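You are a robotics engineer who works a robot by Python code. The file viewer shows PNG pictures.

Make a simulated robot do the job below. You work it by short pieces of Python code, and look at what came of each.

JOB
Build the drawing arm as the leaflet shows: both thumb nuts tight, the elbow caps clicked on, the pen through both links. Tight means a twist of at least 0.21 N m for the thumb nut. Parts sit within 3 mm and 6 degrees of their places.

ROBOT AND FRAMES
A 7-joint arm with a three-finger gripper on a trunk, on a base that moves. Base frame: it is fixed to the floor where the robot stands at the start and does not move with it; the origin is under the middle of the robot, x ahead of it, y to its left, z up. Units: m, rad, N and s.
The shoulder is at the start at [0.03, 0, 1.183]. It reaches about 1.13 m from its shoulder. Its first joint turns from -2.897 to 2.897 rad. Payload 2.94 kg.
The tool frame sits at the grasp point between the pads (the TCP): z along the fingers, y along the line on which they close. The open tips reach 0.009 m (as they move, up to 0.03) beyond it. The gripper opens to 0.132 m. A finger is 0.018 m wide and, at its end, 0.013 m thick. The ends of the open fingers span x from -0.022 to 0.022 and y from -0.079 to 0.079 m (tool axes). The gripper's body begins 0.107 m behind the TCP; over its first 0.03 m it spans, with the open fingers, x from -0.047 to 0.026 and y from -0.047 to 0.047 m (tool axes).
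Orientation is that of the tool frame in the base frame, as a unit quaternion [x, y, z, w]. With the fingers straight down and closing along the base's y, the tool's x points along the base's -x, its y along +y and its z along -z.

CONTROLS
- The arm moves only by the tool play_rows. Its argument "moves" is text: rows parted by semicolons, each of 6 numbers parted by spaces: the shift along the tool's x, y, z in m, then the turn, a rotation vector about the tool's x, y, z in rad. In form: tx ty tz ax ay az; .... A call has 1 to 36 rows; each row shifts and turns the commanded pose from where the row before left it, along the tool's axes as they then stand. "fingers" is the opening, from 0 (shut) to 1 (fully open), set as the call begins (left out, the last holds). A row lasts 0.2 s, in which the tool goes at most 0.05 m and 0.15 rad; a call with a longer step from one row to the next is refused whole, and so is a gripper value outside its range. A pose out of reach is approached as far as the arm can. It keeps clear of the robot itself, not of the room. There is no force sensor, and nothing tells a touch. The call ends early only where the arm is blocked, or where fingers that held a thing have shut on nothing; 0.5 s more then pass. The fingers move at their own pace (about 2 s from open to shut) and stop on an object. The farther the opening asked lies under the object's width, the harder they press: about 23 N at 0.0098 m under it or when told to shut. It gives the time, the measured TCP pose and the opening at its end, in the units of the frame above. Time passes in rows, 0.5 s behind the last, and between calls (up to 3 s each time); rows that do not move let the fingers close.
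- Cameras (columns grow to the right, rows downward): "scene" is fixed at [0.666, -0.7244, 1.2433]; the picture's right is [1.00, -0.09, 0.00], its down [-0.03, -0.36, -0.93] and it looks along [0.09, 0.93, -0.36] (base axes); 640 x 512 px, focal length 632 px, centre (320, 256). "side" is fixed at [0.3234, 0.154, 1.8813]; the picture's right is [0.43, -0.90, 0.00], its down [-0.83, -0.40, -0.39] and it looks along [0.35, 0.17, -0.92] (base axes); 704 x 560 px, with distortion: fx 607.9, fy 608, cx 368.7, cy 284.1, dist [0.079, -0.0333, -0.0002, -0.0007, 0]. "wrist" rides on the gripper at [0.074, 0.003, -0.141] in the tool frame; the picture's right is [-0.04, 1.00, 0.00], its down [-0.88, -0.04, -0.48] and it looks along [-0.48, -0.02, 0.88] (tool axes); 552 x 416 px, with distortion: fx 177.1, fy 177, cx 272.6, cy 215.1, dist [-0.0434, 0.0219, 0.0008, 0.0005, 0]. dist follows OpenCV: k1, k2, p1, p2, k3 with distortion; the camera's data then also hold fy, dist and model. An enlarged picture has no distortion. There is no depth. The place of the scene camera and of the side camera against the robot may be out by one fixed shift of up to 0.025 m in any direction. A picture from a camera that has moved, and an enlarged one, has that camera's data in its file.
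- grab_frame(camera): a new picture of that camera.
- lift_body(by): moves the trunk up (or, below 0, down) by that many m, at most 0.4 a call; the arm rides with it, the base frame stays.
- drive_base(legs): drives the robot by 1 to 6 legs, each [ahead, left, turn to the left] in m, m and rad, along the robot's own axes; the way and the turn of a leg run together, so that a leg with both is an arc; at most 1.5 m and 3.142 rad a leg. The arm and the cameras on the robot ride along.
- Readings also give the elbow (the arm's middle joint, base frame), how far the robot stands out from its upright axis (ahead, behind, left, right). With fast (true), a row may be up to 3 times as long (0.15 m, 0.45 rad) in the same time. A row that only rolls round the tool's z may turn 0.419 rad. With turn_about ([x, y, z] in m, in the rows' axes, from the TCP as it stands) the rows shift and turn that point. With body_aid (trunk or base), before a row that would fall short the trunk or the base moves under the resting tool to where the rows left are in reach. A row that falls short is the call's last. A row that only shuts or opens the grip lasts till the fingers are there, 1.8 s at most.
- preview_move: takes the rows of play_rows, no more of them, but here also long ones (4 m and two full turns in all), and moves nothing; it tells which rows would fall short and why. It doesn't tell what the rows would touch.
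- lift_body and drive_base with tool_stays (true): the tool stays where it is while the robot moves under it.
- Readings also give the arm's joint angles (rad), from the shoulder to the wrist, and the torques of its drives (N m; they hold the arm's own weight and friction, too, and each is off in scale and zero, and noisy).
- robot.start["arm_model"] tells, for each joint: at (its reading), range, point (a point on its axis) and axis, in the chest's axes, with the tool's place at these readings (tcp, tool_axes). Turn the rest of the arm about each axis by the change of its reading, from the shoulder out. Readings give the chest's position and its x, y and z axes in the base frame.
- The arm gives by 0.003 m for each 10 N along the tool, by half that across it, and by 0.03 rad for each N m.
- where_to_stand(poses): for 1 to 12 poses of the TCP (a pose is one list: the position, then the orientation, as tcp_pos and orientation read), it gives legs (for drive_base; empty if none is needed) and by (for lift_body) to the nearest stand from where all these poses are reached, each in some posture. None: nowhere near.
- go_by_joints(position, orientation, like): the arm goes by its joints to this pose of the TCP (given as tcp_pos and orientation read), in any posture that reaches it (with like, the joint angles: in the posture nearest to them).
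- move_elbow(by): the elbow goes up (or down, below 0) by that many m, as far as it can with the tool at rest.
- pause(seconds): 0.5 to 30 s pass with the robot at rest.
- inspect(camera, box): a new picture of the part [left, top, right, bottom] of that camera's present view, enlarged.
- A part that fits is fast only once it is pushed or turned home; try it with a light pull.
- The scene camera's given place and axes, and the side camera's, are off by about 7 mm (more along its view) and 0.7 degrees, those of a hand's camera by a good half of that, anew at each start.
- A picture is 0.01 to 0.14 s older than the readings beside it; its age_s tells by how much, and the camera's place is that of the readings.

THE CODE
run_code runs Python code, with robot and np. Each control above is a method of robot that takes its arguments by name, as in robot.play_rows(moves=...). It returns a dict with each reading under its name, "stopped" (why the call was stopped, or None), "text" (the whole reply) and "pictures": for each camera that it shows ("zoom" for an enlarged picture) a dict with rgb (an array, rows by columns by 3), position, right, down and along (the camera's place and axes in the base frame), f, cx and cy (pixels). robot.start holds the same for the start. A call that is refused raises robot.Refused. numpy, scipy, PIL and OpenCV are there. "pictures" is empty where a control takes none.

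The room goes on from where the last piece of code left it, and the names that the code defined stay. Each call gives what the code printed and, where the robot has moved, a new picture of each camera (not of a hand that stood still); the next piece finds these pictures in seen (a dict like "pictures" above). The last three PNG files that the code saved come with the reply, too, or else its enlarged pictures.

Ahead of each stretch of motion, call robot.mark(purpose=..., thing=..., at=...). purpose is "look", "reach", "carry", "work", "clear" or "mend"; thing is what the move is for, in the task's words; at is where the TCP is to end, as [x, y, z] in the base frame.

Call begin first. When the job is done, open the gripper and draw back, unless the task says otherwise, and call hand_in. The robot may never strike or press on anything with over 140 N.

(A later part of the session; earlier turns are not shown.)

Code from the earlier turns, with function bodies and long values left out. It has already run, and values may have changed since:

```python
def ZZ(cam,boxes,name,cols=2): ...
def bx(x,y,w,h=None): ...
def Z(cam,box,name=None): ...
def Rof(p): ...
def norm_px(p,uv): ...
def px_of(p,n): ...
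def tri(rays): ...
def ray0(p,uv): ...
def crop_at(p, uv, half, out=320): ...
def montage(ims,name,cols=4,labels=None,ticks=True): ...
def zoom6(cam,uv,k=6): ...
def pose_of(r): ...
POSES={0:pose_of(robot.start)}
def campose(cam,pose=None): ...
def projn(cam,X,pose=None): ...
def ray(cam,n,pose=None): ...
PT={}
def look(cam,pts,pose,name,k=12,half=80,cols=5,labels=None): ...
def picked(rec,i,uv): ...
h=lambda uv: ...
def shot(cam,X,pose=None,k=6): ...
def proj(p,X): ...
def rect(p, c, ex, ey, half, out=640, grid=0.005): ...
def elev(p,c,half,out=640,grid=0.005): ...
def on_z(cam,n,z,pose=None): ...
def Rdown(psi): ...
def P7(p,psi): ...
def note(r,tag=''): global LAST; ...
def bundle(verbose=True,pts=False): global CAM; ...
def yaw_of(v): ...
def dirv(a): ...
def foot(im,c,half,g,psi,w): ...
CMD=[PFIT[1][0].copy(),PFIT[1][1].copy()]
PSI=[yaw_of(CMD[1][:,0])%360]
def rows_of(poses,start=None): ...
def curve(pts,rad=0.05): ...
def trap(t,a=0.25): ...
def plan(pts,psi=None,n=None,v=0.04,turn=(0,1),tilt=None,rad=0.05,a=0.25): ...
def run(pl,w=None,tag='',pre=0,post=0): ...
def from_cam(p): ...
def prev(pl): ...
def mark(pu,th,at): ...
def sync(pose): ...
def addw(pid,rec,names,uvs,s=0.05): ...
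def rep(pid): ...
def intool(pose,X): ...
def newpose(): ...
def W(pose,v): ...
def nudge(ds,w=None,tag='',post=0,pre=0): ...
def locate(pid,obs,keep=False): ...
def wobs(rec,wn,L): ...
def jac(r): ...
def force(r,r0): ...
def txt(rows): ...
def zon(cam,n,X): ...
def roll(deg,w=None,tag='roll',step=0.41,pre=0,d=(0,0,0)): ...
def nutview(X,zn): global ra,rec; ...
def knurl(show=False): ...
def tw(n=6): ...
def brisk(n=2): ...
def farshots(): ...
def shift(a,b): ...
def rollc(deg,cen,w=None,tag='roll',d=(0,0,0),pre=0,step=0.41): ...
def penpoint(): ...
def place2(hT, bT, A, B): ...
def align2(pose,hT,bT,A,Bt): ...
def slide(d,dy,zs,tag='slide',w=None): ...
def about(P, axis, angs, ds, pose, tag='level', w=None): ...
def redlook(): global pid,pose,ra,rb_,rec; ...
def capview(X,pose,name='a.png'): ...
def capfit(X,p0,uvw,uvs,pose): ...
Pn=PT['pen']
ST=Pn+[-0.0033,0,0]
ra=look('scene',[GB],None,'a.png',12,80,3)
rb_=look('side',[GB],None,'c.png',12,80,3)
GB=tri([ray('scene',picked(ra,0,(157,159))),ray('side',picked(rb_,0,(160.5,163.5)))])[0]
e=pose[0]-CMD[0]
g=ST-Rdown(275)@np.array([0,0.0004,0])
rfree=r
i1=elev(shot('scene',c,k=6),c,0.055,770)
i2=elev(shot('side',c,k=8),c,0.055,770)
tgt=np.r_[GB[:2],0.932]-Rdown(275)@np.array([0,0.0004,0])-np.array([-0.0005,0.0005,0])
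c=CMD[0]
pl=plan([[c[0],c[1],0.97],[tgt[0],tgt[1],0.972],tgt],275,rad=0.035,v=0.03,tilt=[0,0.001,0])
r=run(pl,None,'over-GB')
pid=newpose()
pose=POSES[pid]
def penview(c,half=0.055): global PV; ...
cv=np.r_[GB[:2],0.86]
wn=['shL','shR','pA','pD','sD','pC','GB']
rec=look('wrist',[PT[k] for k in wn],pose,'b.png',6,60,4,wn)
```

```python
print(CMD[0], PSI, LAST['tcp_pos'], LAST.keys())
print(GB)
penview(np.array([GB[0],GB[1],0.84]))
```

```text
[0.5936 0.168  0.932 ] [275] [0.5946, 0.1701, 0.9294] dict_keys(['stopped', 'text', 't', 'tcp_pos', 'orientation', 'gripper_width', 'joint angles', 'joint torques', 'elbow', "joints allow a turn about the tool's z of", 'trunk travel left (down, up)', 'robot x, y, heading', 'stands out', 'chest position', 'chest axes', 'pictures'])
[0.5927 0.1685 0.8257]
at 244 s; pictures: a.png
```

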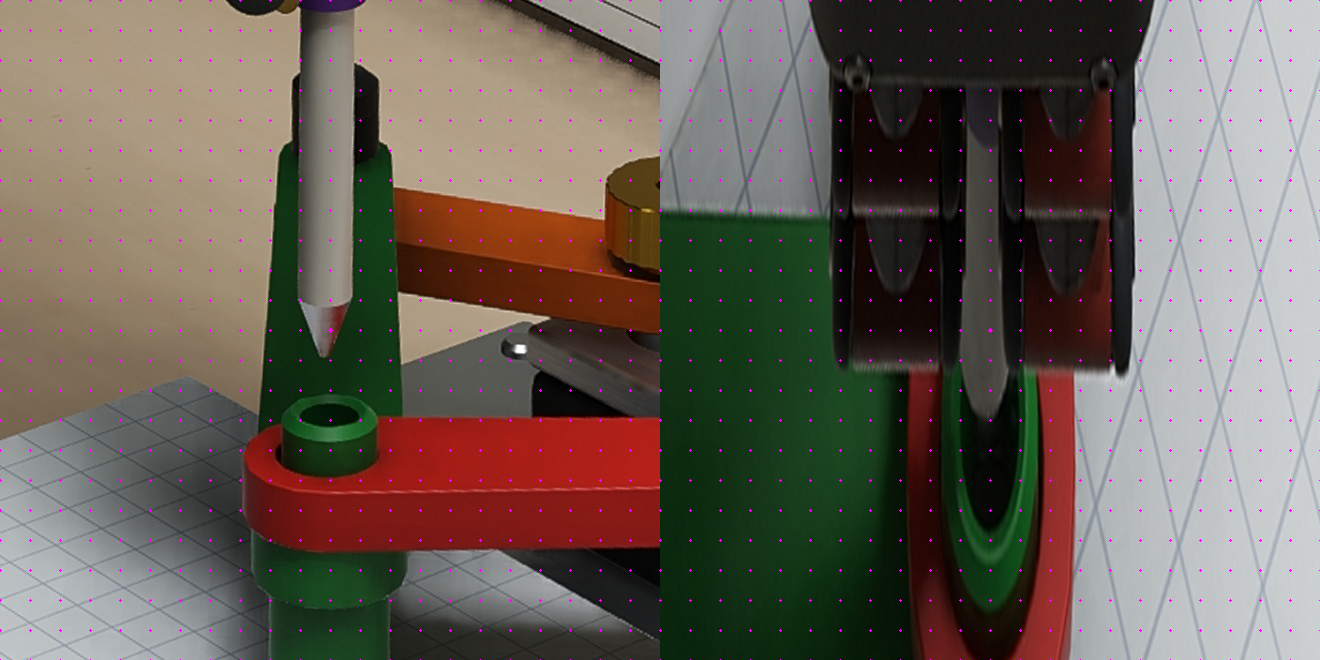

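```python
rfree=LAST
mark('carry','pen',CMD[0]+np.array([0.0007,-0.0007,-0.056]))
r=nudge([(0.5,-0.5,-3),(0.7,-0.7,-8),(0.7,-0.7,-13),(0.7,-0.7,-17),(0.7,-0.7,-20),(0.7,-0.7,-23)],tag='pen in 1')
force(r,rfree)
pose=POSES[newpose()] if not isinstance(pose,int) else newpose()
penview(np.array([GB[0],GB[1],0.84]))
```

```text
pen in 1 t 245.2 pos [0.5941 0.1679 0.9082] yaw -84.89 z-axis [0.0011 0.0071] w 0.0119 stop None
   q [0.113, -0.143, 0.813, 2.117, 0.014, 0.349, -1.012] tau [0.88, -13.3, -14.43, -7.48, -0.55, 0.32, 0.24]
   read-cmd [-0.15  0.61 -0.8 ] [ 7.1 -2.1  1.8]  cam-cmd [-1.25 -0.55 -0.55] [ 4.8 -0.8  1.5]
   force on the world [-0.2 -2.  -0.9] (big joints only [-1.3 -3.   1.6] ) twist -0.03
at 245 s; pictures: scene, wrist, side, a.png
```

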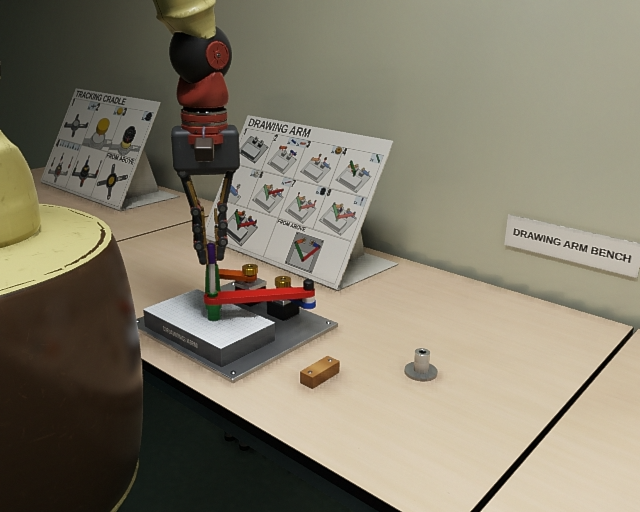

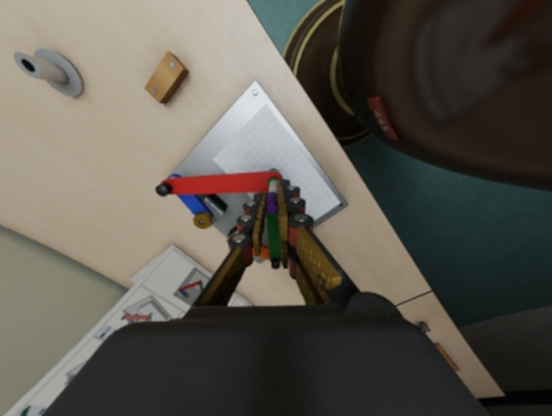

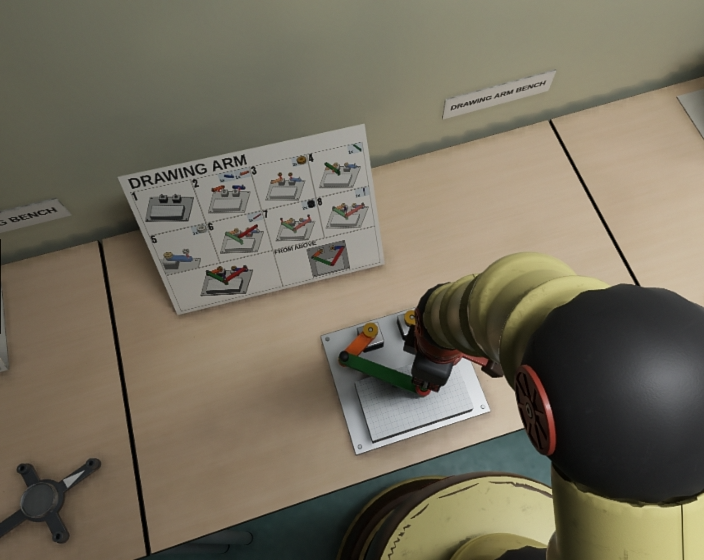

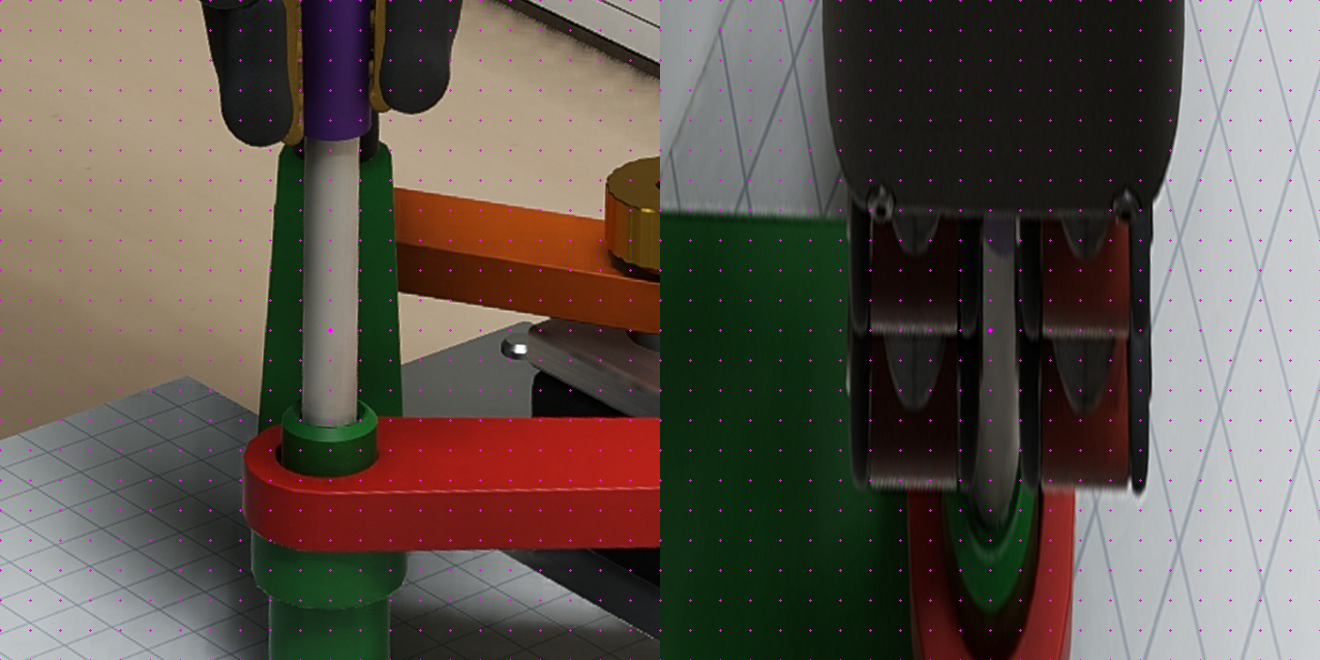

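```python
rfree=LAST
r=nudge([(-0.1,0.3,-4),(-0.2,0.6,-10),(-0.2,0.7,-16),(-0.2,0.7,-22),(-0.2,0.7,-27),(-0.2,0.7,-31),(-0.2,0.7,-34),(-0.2,0.7,-35.6)],tag='pen in 2')
force(r,rfree)
pose=POSES[newpose()] if not isinstance(pose,int) else newpose()
penview(np.array([GB[0],GB[1],0.825]))
```

```text
pen in 2 t 247.0 pos [0.5932 0.1694 0.872 ] yaw -84.97 z-axis [0.0028 0.0001] w 0.0119 stop None
   q [0.101, -0.075, 0.871, 2.075, -0.003, 0.265, -0.984] tau [0.16, -14.16, -14.44, -5.51, -0.12, 0.51, 0.02]
   read-cmd [-0.85  1.41 -1.4 ] [ 0.1 -3.8  0.5]  cam-cmd [-2.19  1.57  0.18] [-0.1 -4.9  1.8]
   force on the world [-3.8  2.5  0.9] (big joints only [-5.  -1.2  7.2] ) twist -0.22
at 247 s; pictures: scene, wrist, side, a.png
```

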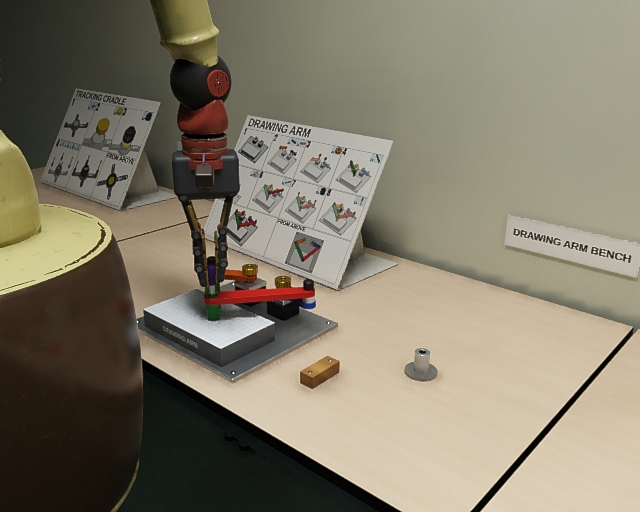

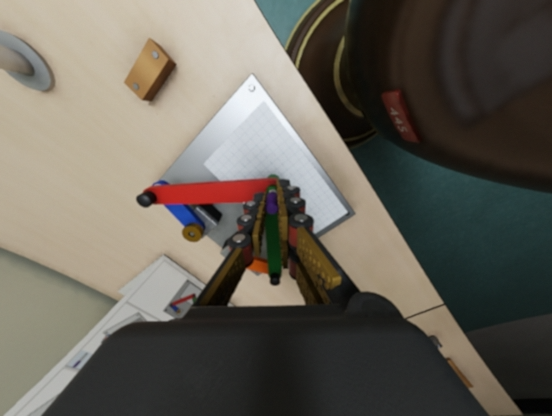

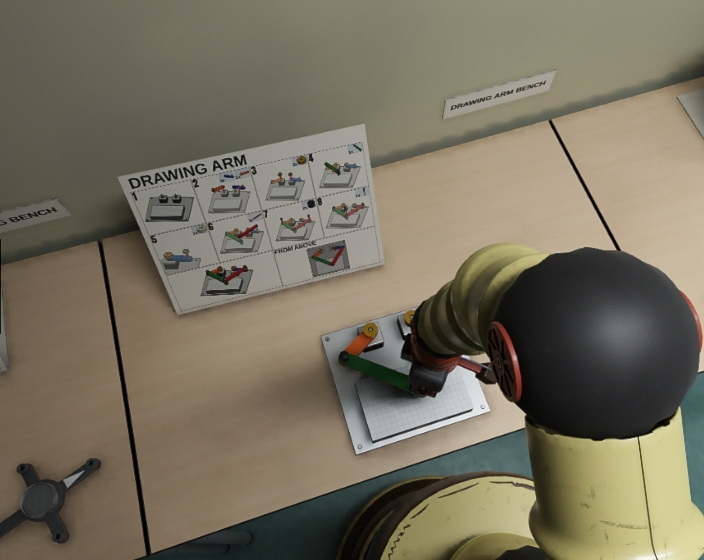

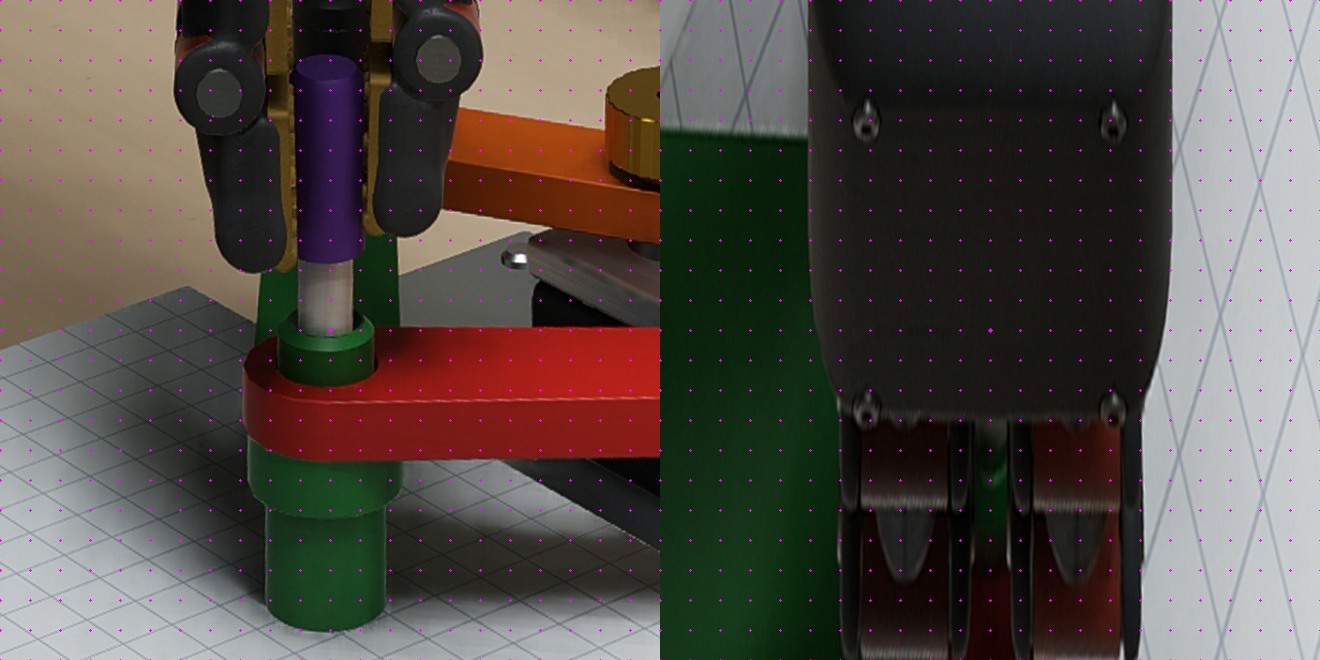

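```python
rfree=LAST
mark('work','pen',CMD[0]+np.array([0.0004,0,-0.0018]))
r=nudge([(0.2,0,-0.9),(0.4,0,-1.8)],tag='pen home')
force(r,rfree)
pose=POSES[newpose()] if not isinstance(pose,int) else newpose()
penview(np.array([GB[0],GB[1],0.825]))
```

```text
pen home t 247.5 pos [0.5934 0.1693 0.872 ] yaw -84.89 z-axis [ 0.0015 -0.0013] w 0.0119 stop None
   q [0.105, -0.072, 0.869, 2.072, 0.007, 0.269, -0.998] tau [0.62, -12.83, -13.59, -6.25, -0.58, -0.14, 0.37]
   read-cmd [-1.05  1.31  0.4 ] [-1.4 -2.5  1.8]  cam-cmd [-1.95  0.76  1.8 ] [1.2 0.6 0.1]
   force on the world [ 4.5 -1.7 -6.2] (big joints only [ 3.   0.5 -6.6] ) twist 0.35
at 248 s; pictures: scene, wrist, side, a.png
```

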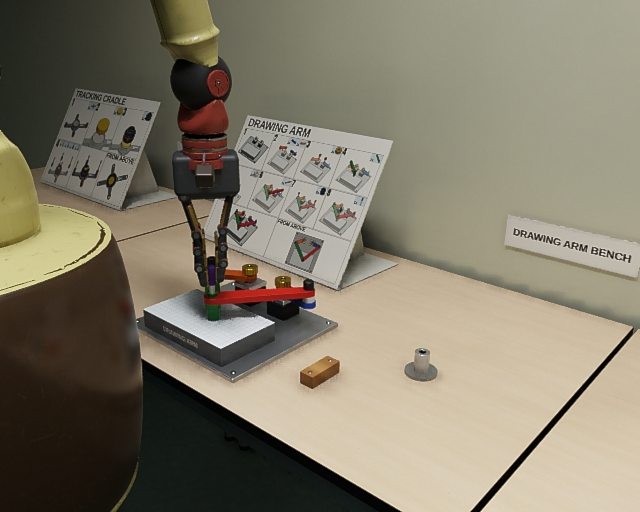

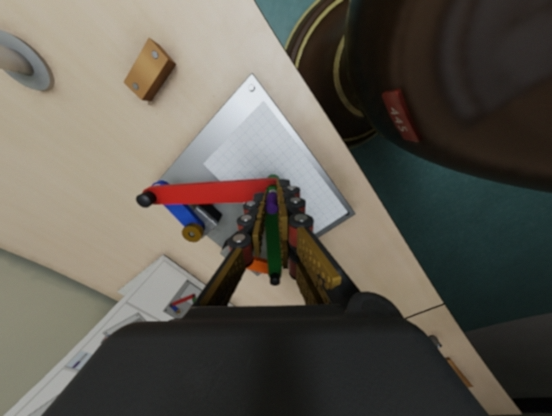

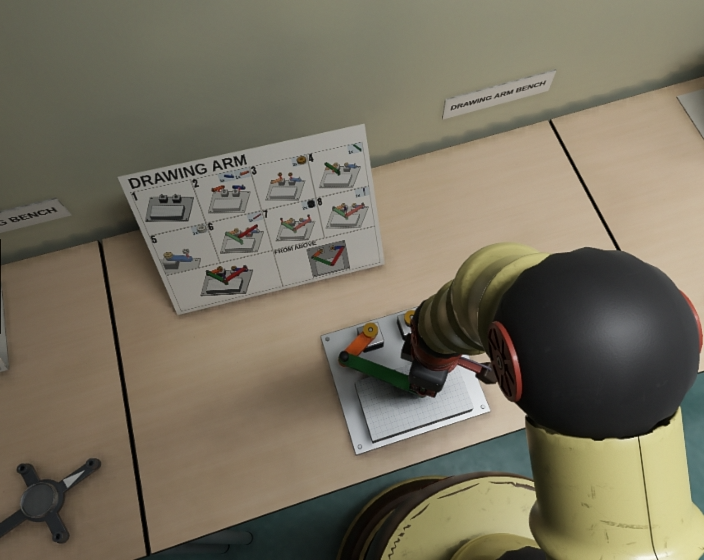

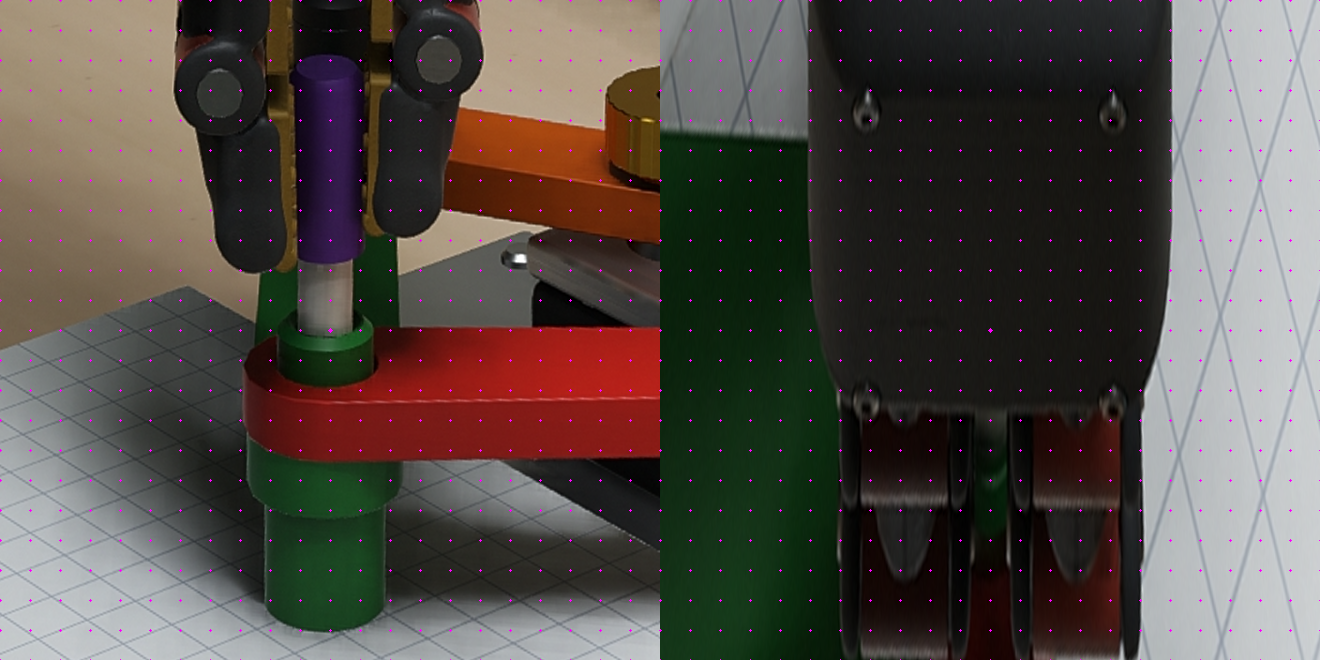

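```python
c=CMD[0].copy()
end=np.array([0.60,0.09,1.03])
pl=plan([np.array([c[0],c[1],0.99]),end],PSI[0],rad=0.04,v=0.03)
print(robot.preview_move(moves=txt(rows_of(pl[0])))['text'][:400])
mark('clear','pen',end)
r=run(pl,0.04,'clear pen',pre=1)
print(LAST['gripper_width'])
c0=np.array([GB[0],GB[1],0.825])
PV=[shot('scene',c0,k=6),shot('side',c0,k=8)]
montage([elev(p,c0,0.055,660) for p in PV[:2]],'a.png',2,ticks=False)
```

```text
every row is in reach
clear pen t 250.8 pos [0.5999 0.0924 1.0274] yaw -84.89 z-axis [-0.0013 -0.0015] w 0.0397 stop None
   q [0.332, -0.394, 0.606, 2.264, 0.003, 0.668, -1.222] tau [0.03, -8.21, -14.44, -11.18, -0.38, 0.05, 0.27]
   read-cmd [-0.1  2.4 -2.6] [-1.5  1.4  1.8]  cam-cmd [-0.77  1.01 -1.06] [1.6 4.5 1.1]
0.0397
at 251 s; pictures: scene, wrist, side, a.png
```

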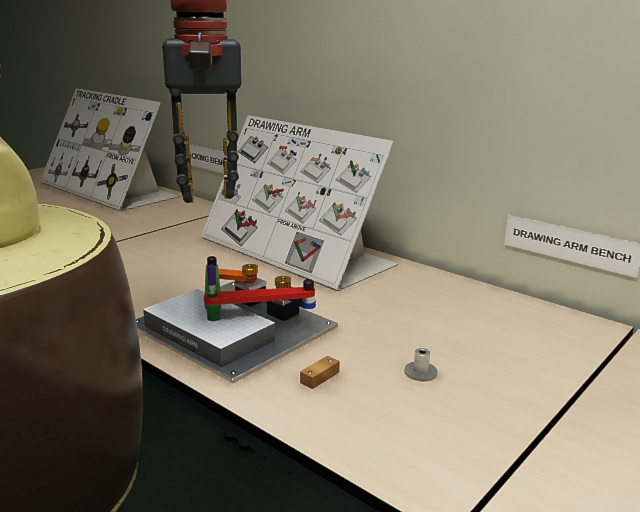

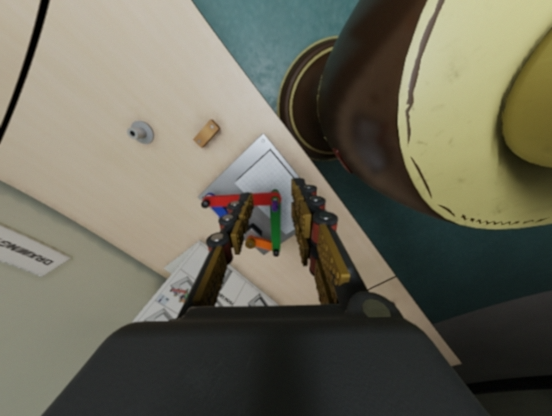

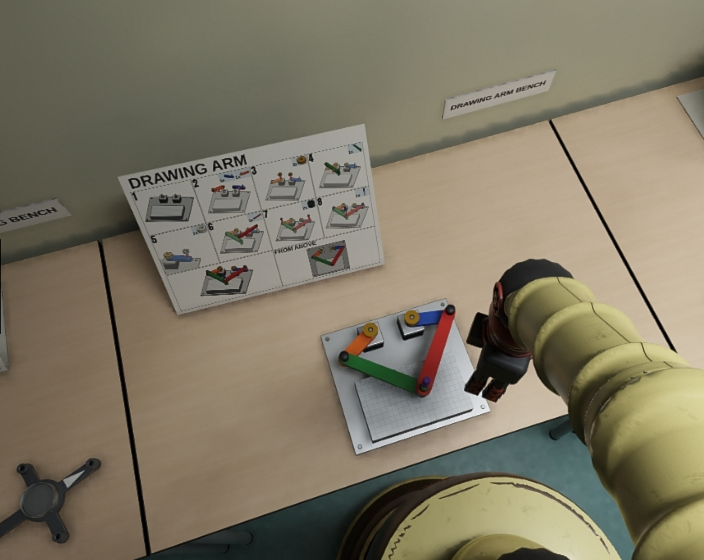

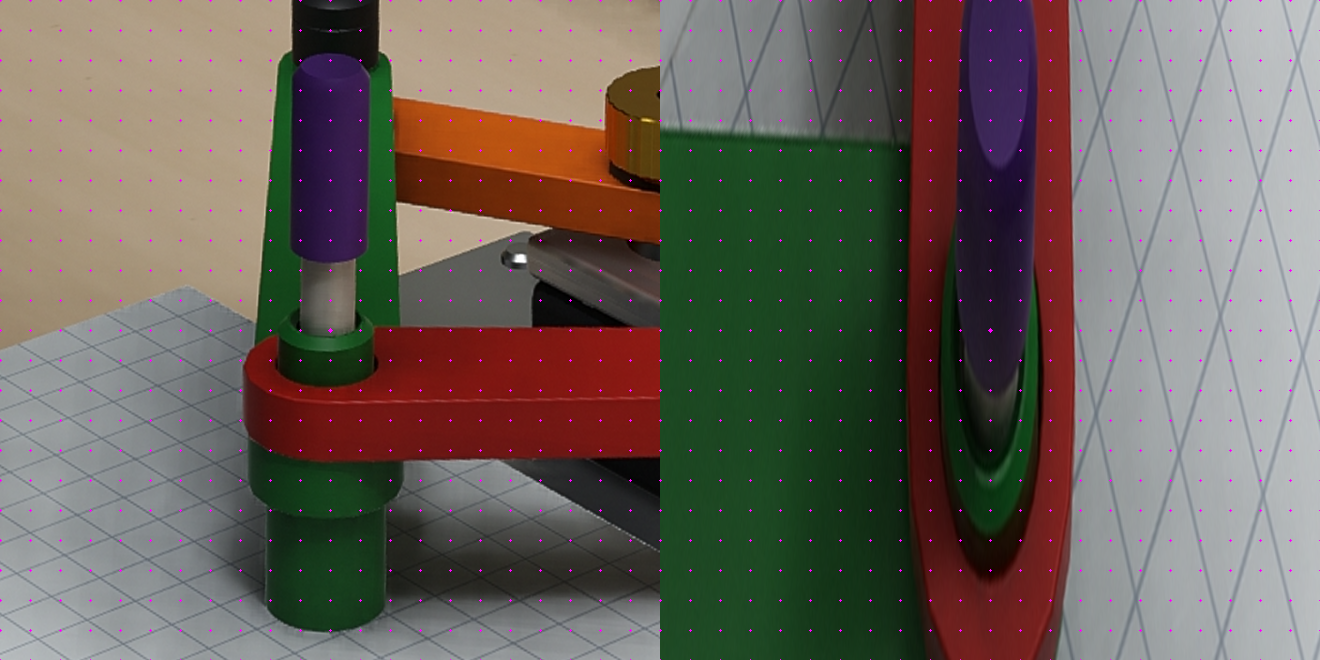

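```python
from PIL import Image
a=robot.inspect(camera='scene',box=[190,235,330,347])['pictures']['zoom']['rgb']
b=robot.inspect(camera='side',box=[320,285,480,412])['pictures']['zoom']['rgb']
c=robot.inspect(camera='scene',box=[205,190,290,258])['pictures']['zoom']['rgb']
d=robot.inspect(camera='scene',box=[270,185,375,280])['pictures']['zoom']['rgb']
def two(p,q,n):
    P=Image.fromarray(p);Q=Image.fromarray(q)
    P=P.resize((int(P.width*720/P.height),720),Image.LANCZOS);Q=Q.resize((int(Q.width*720/Q.height),720),Image.LANCZOS)
    M=Image.new('RGB',(P.width+Q.width,720));M.paste(P,(0,0));M.paste(Q,(P.width,0));M.save(n)
two(a,b,'a.png');two(c,d,'b.png')
two(robot.start['pictures']['scene']['rgb'],robot.grab_frame(camera='scene')['pictures']['scene']['rgb'],'c.png')
```

```text
at 251 s; pictures: a.png, b.png, c.png
```

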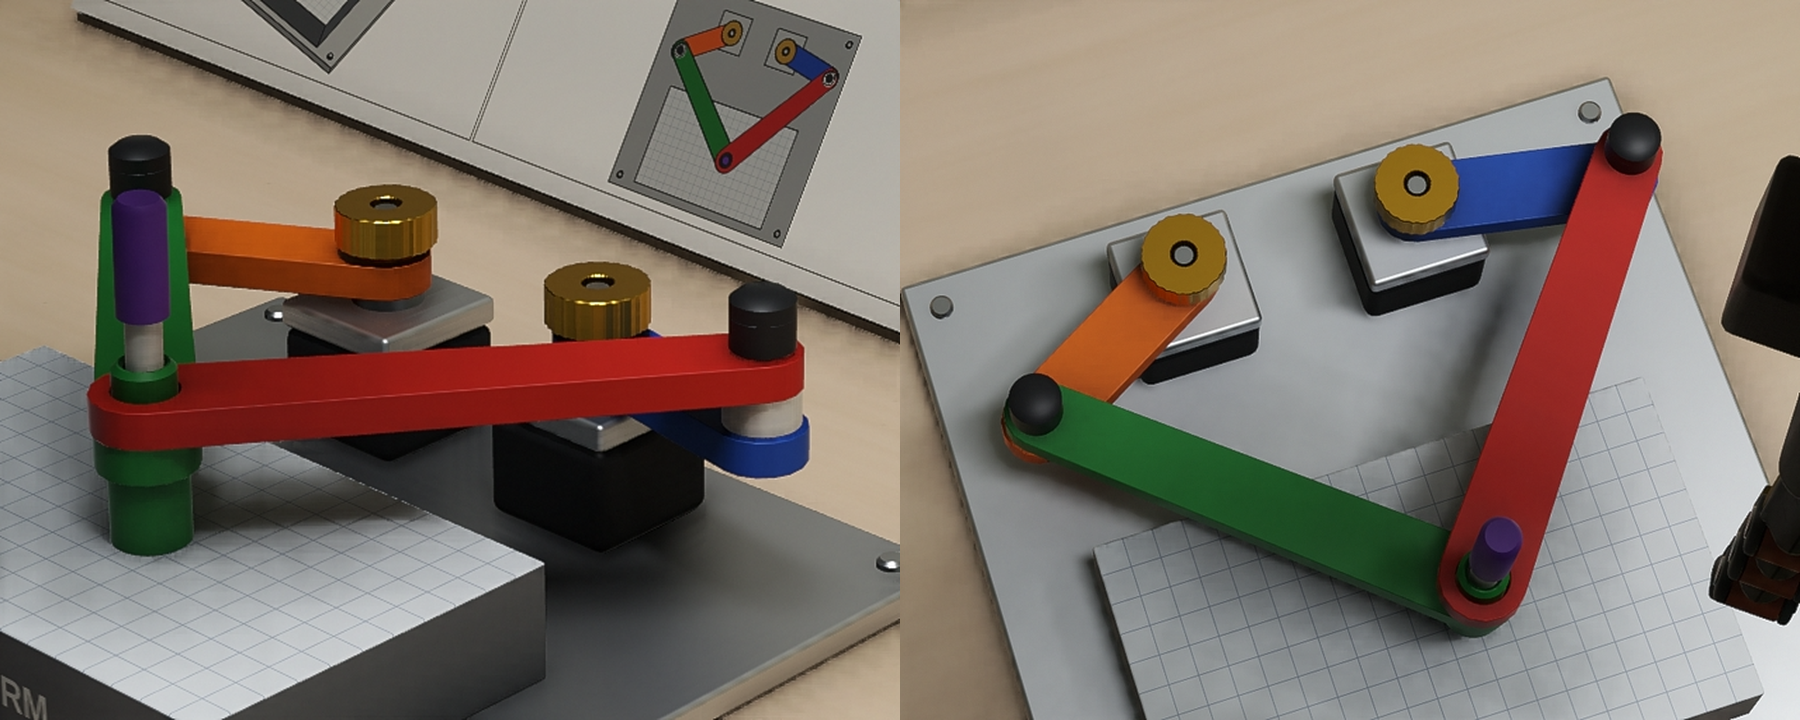

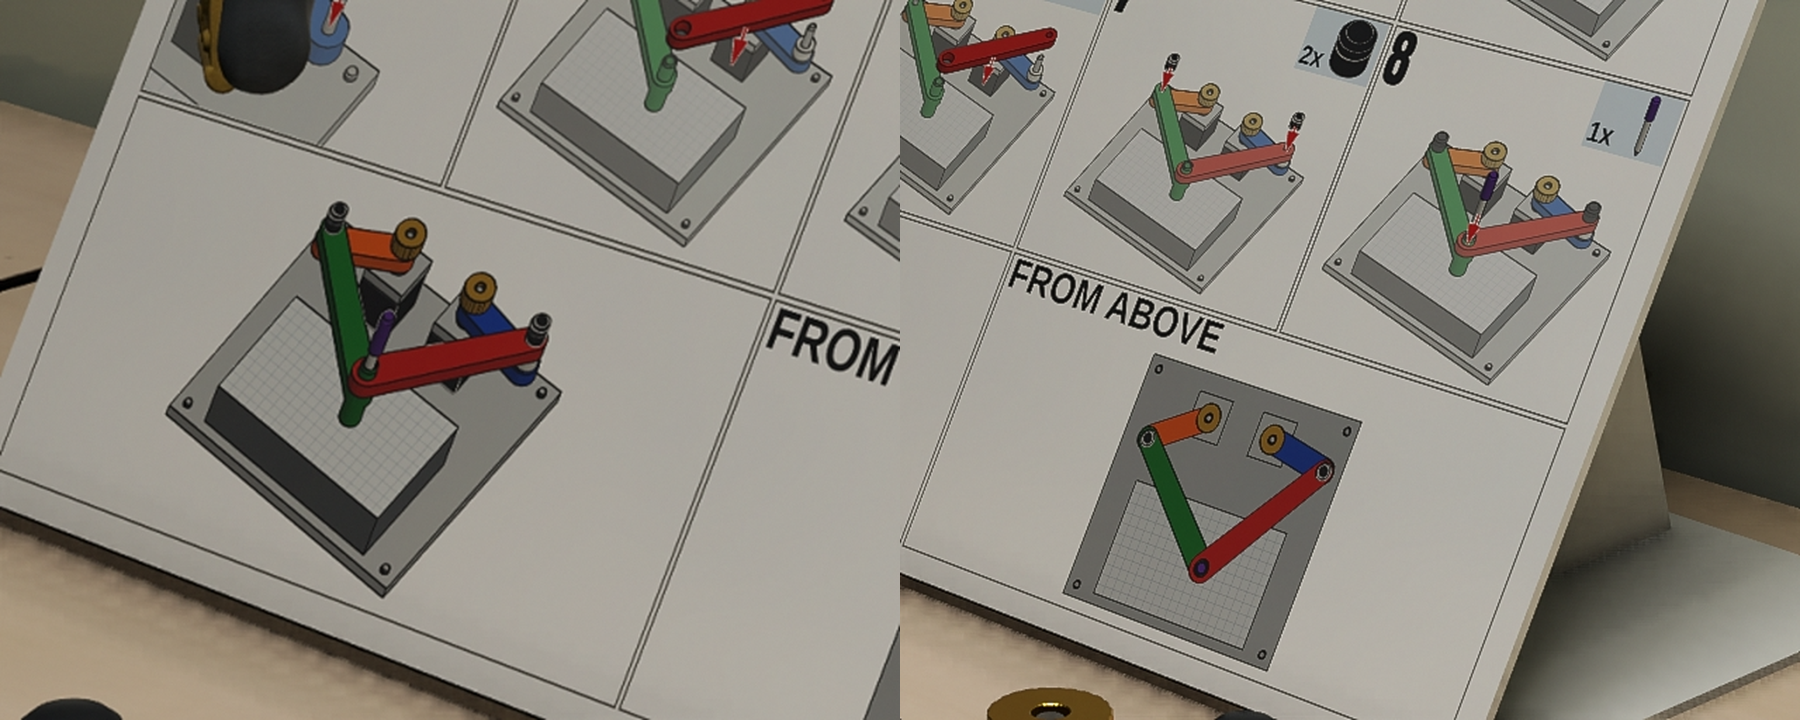

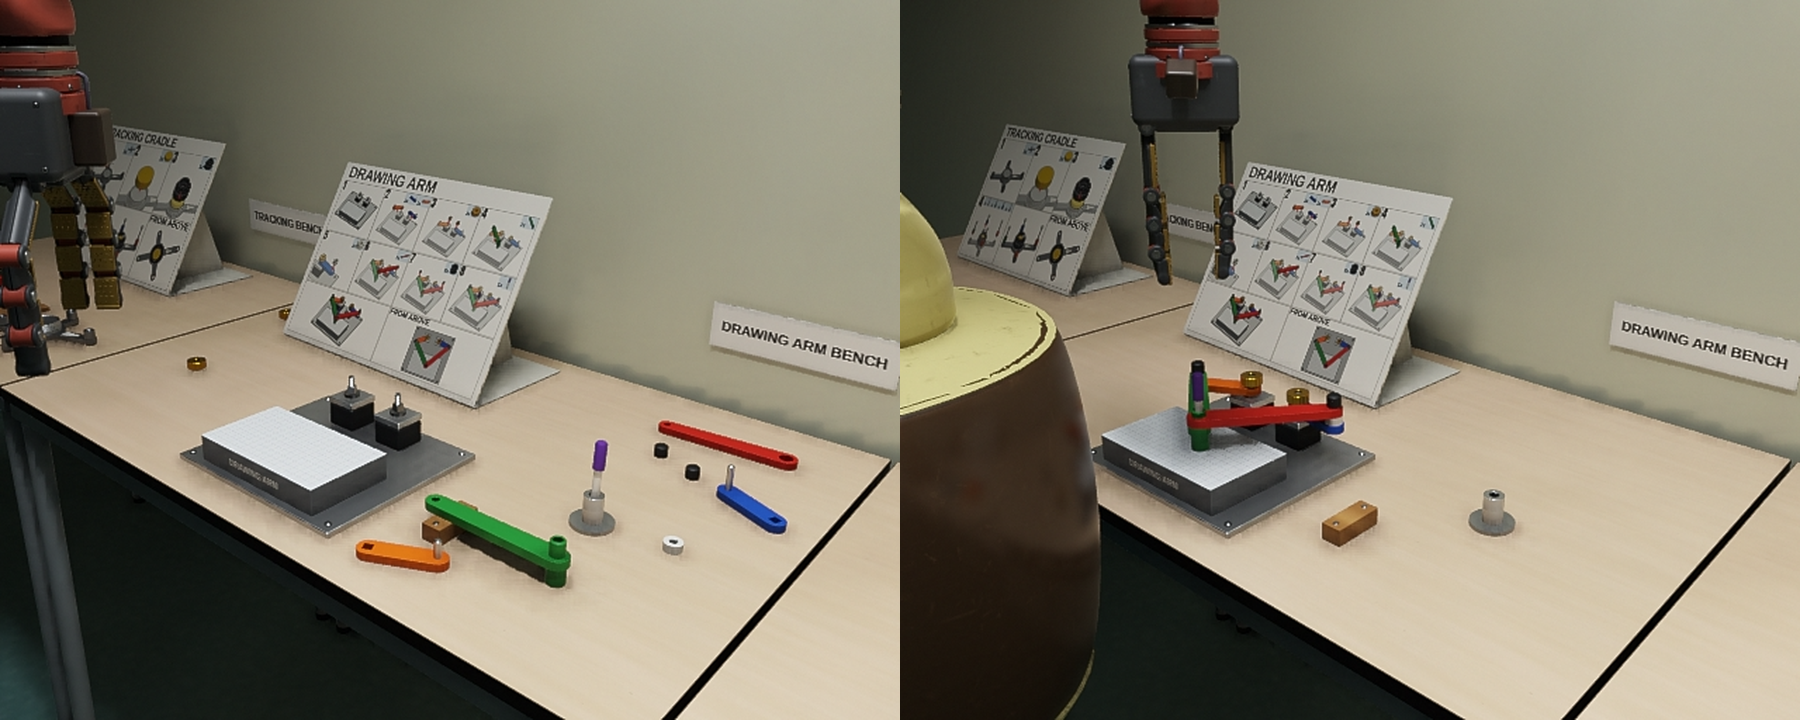

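Request:
hand_in()

```text
Handed in.
```

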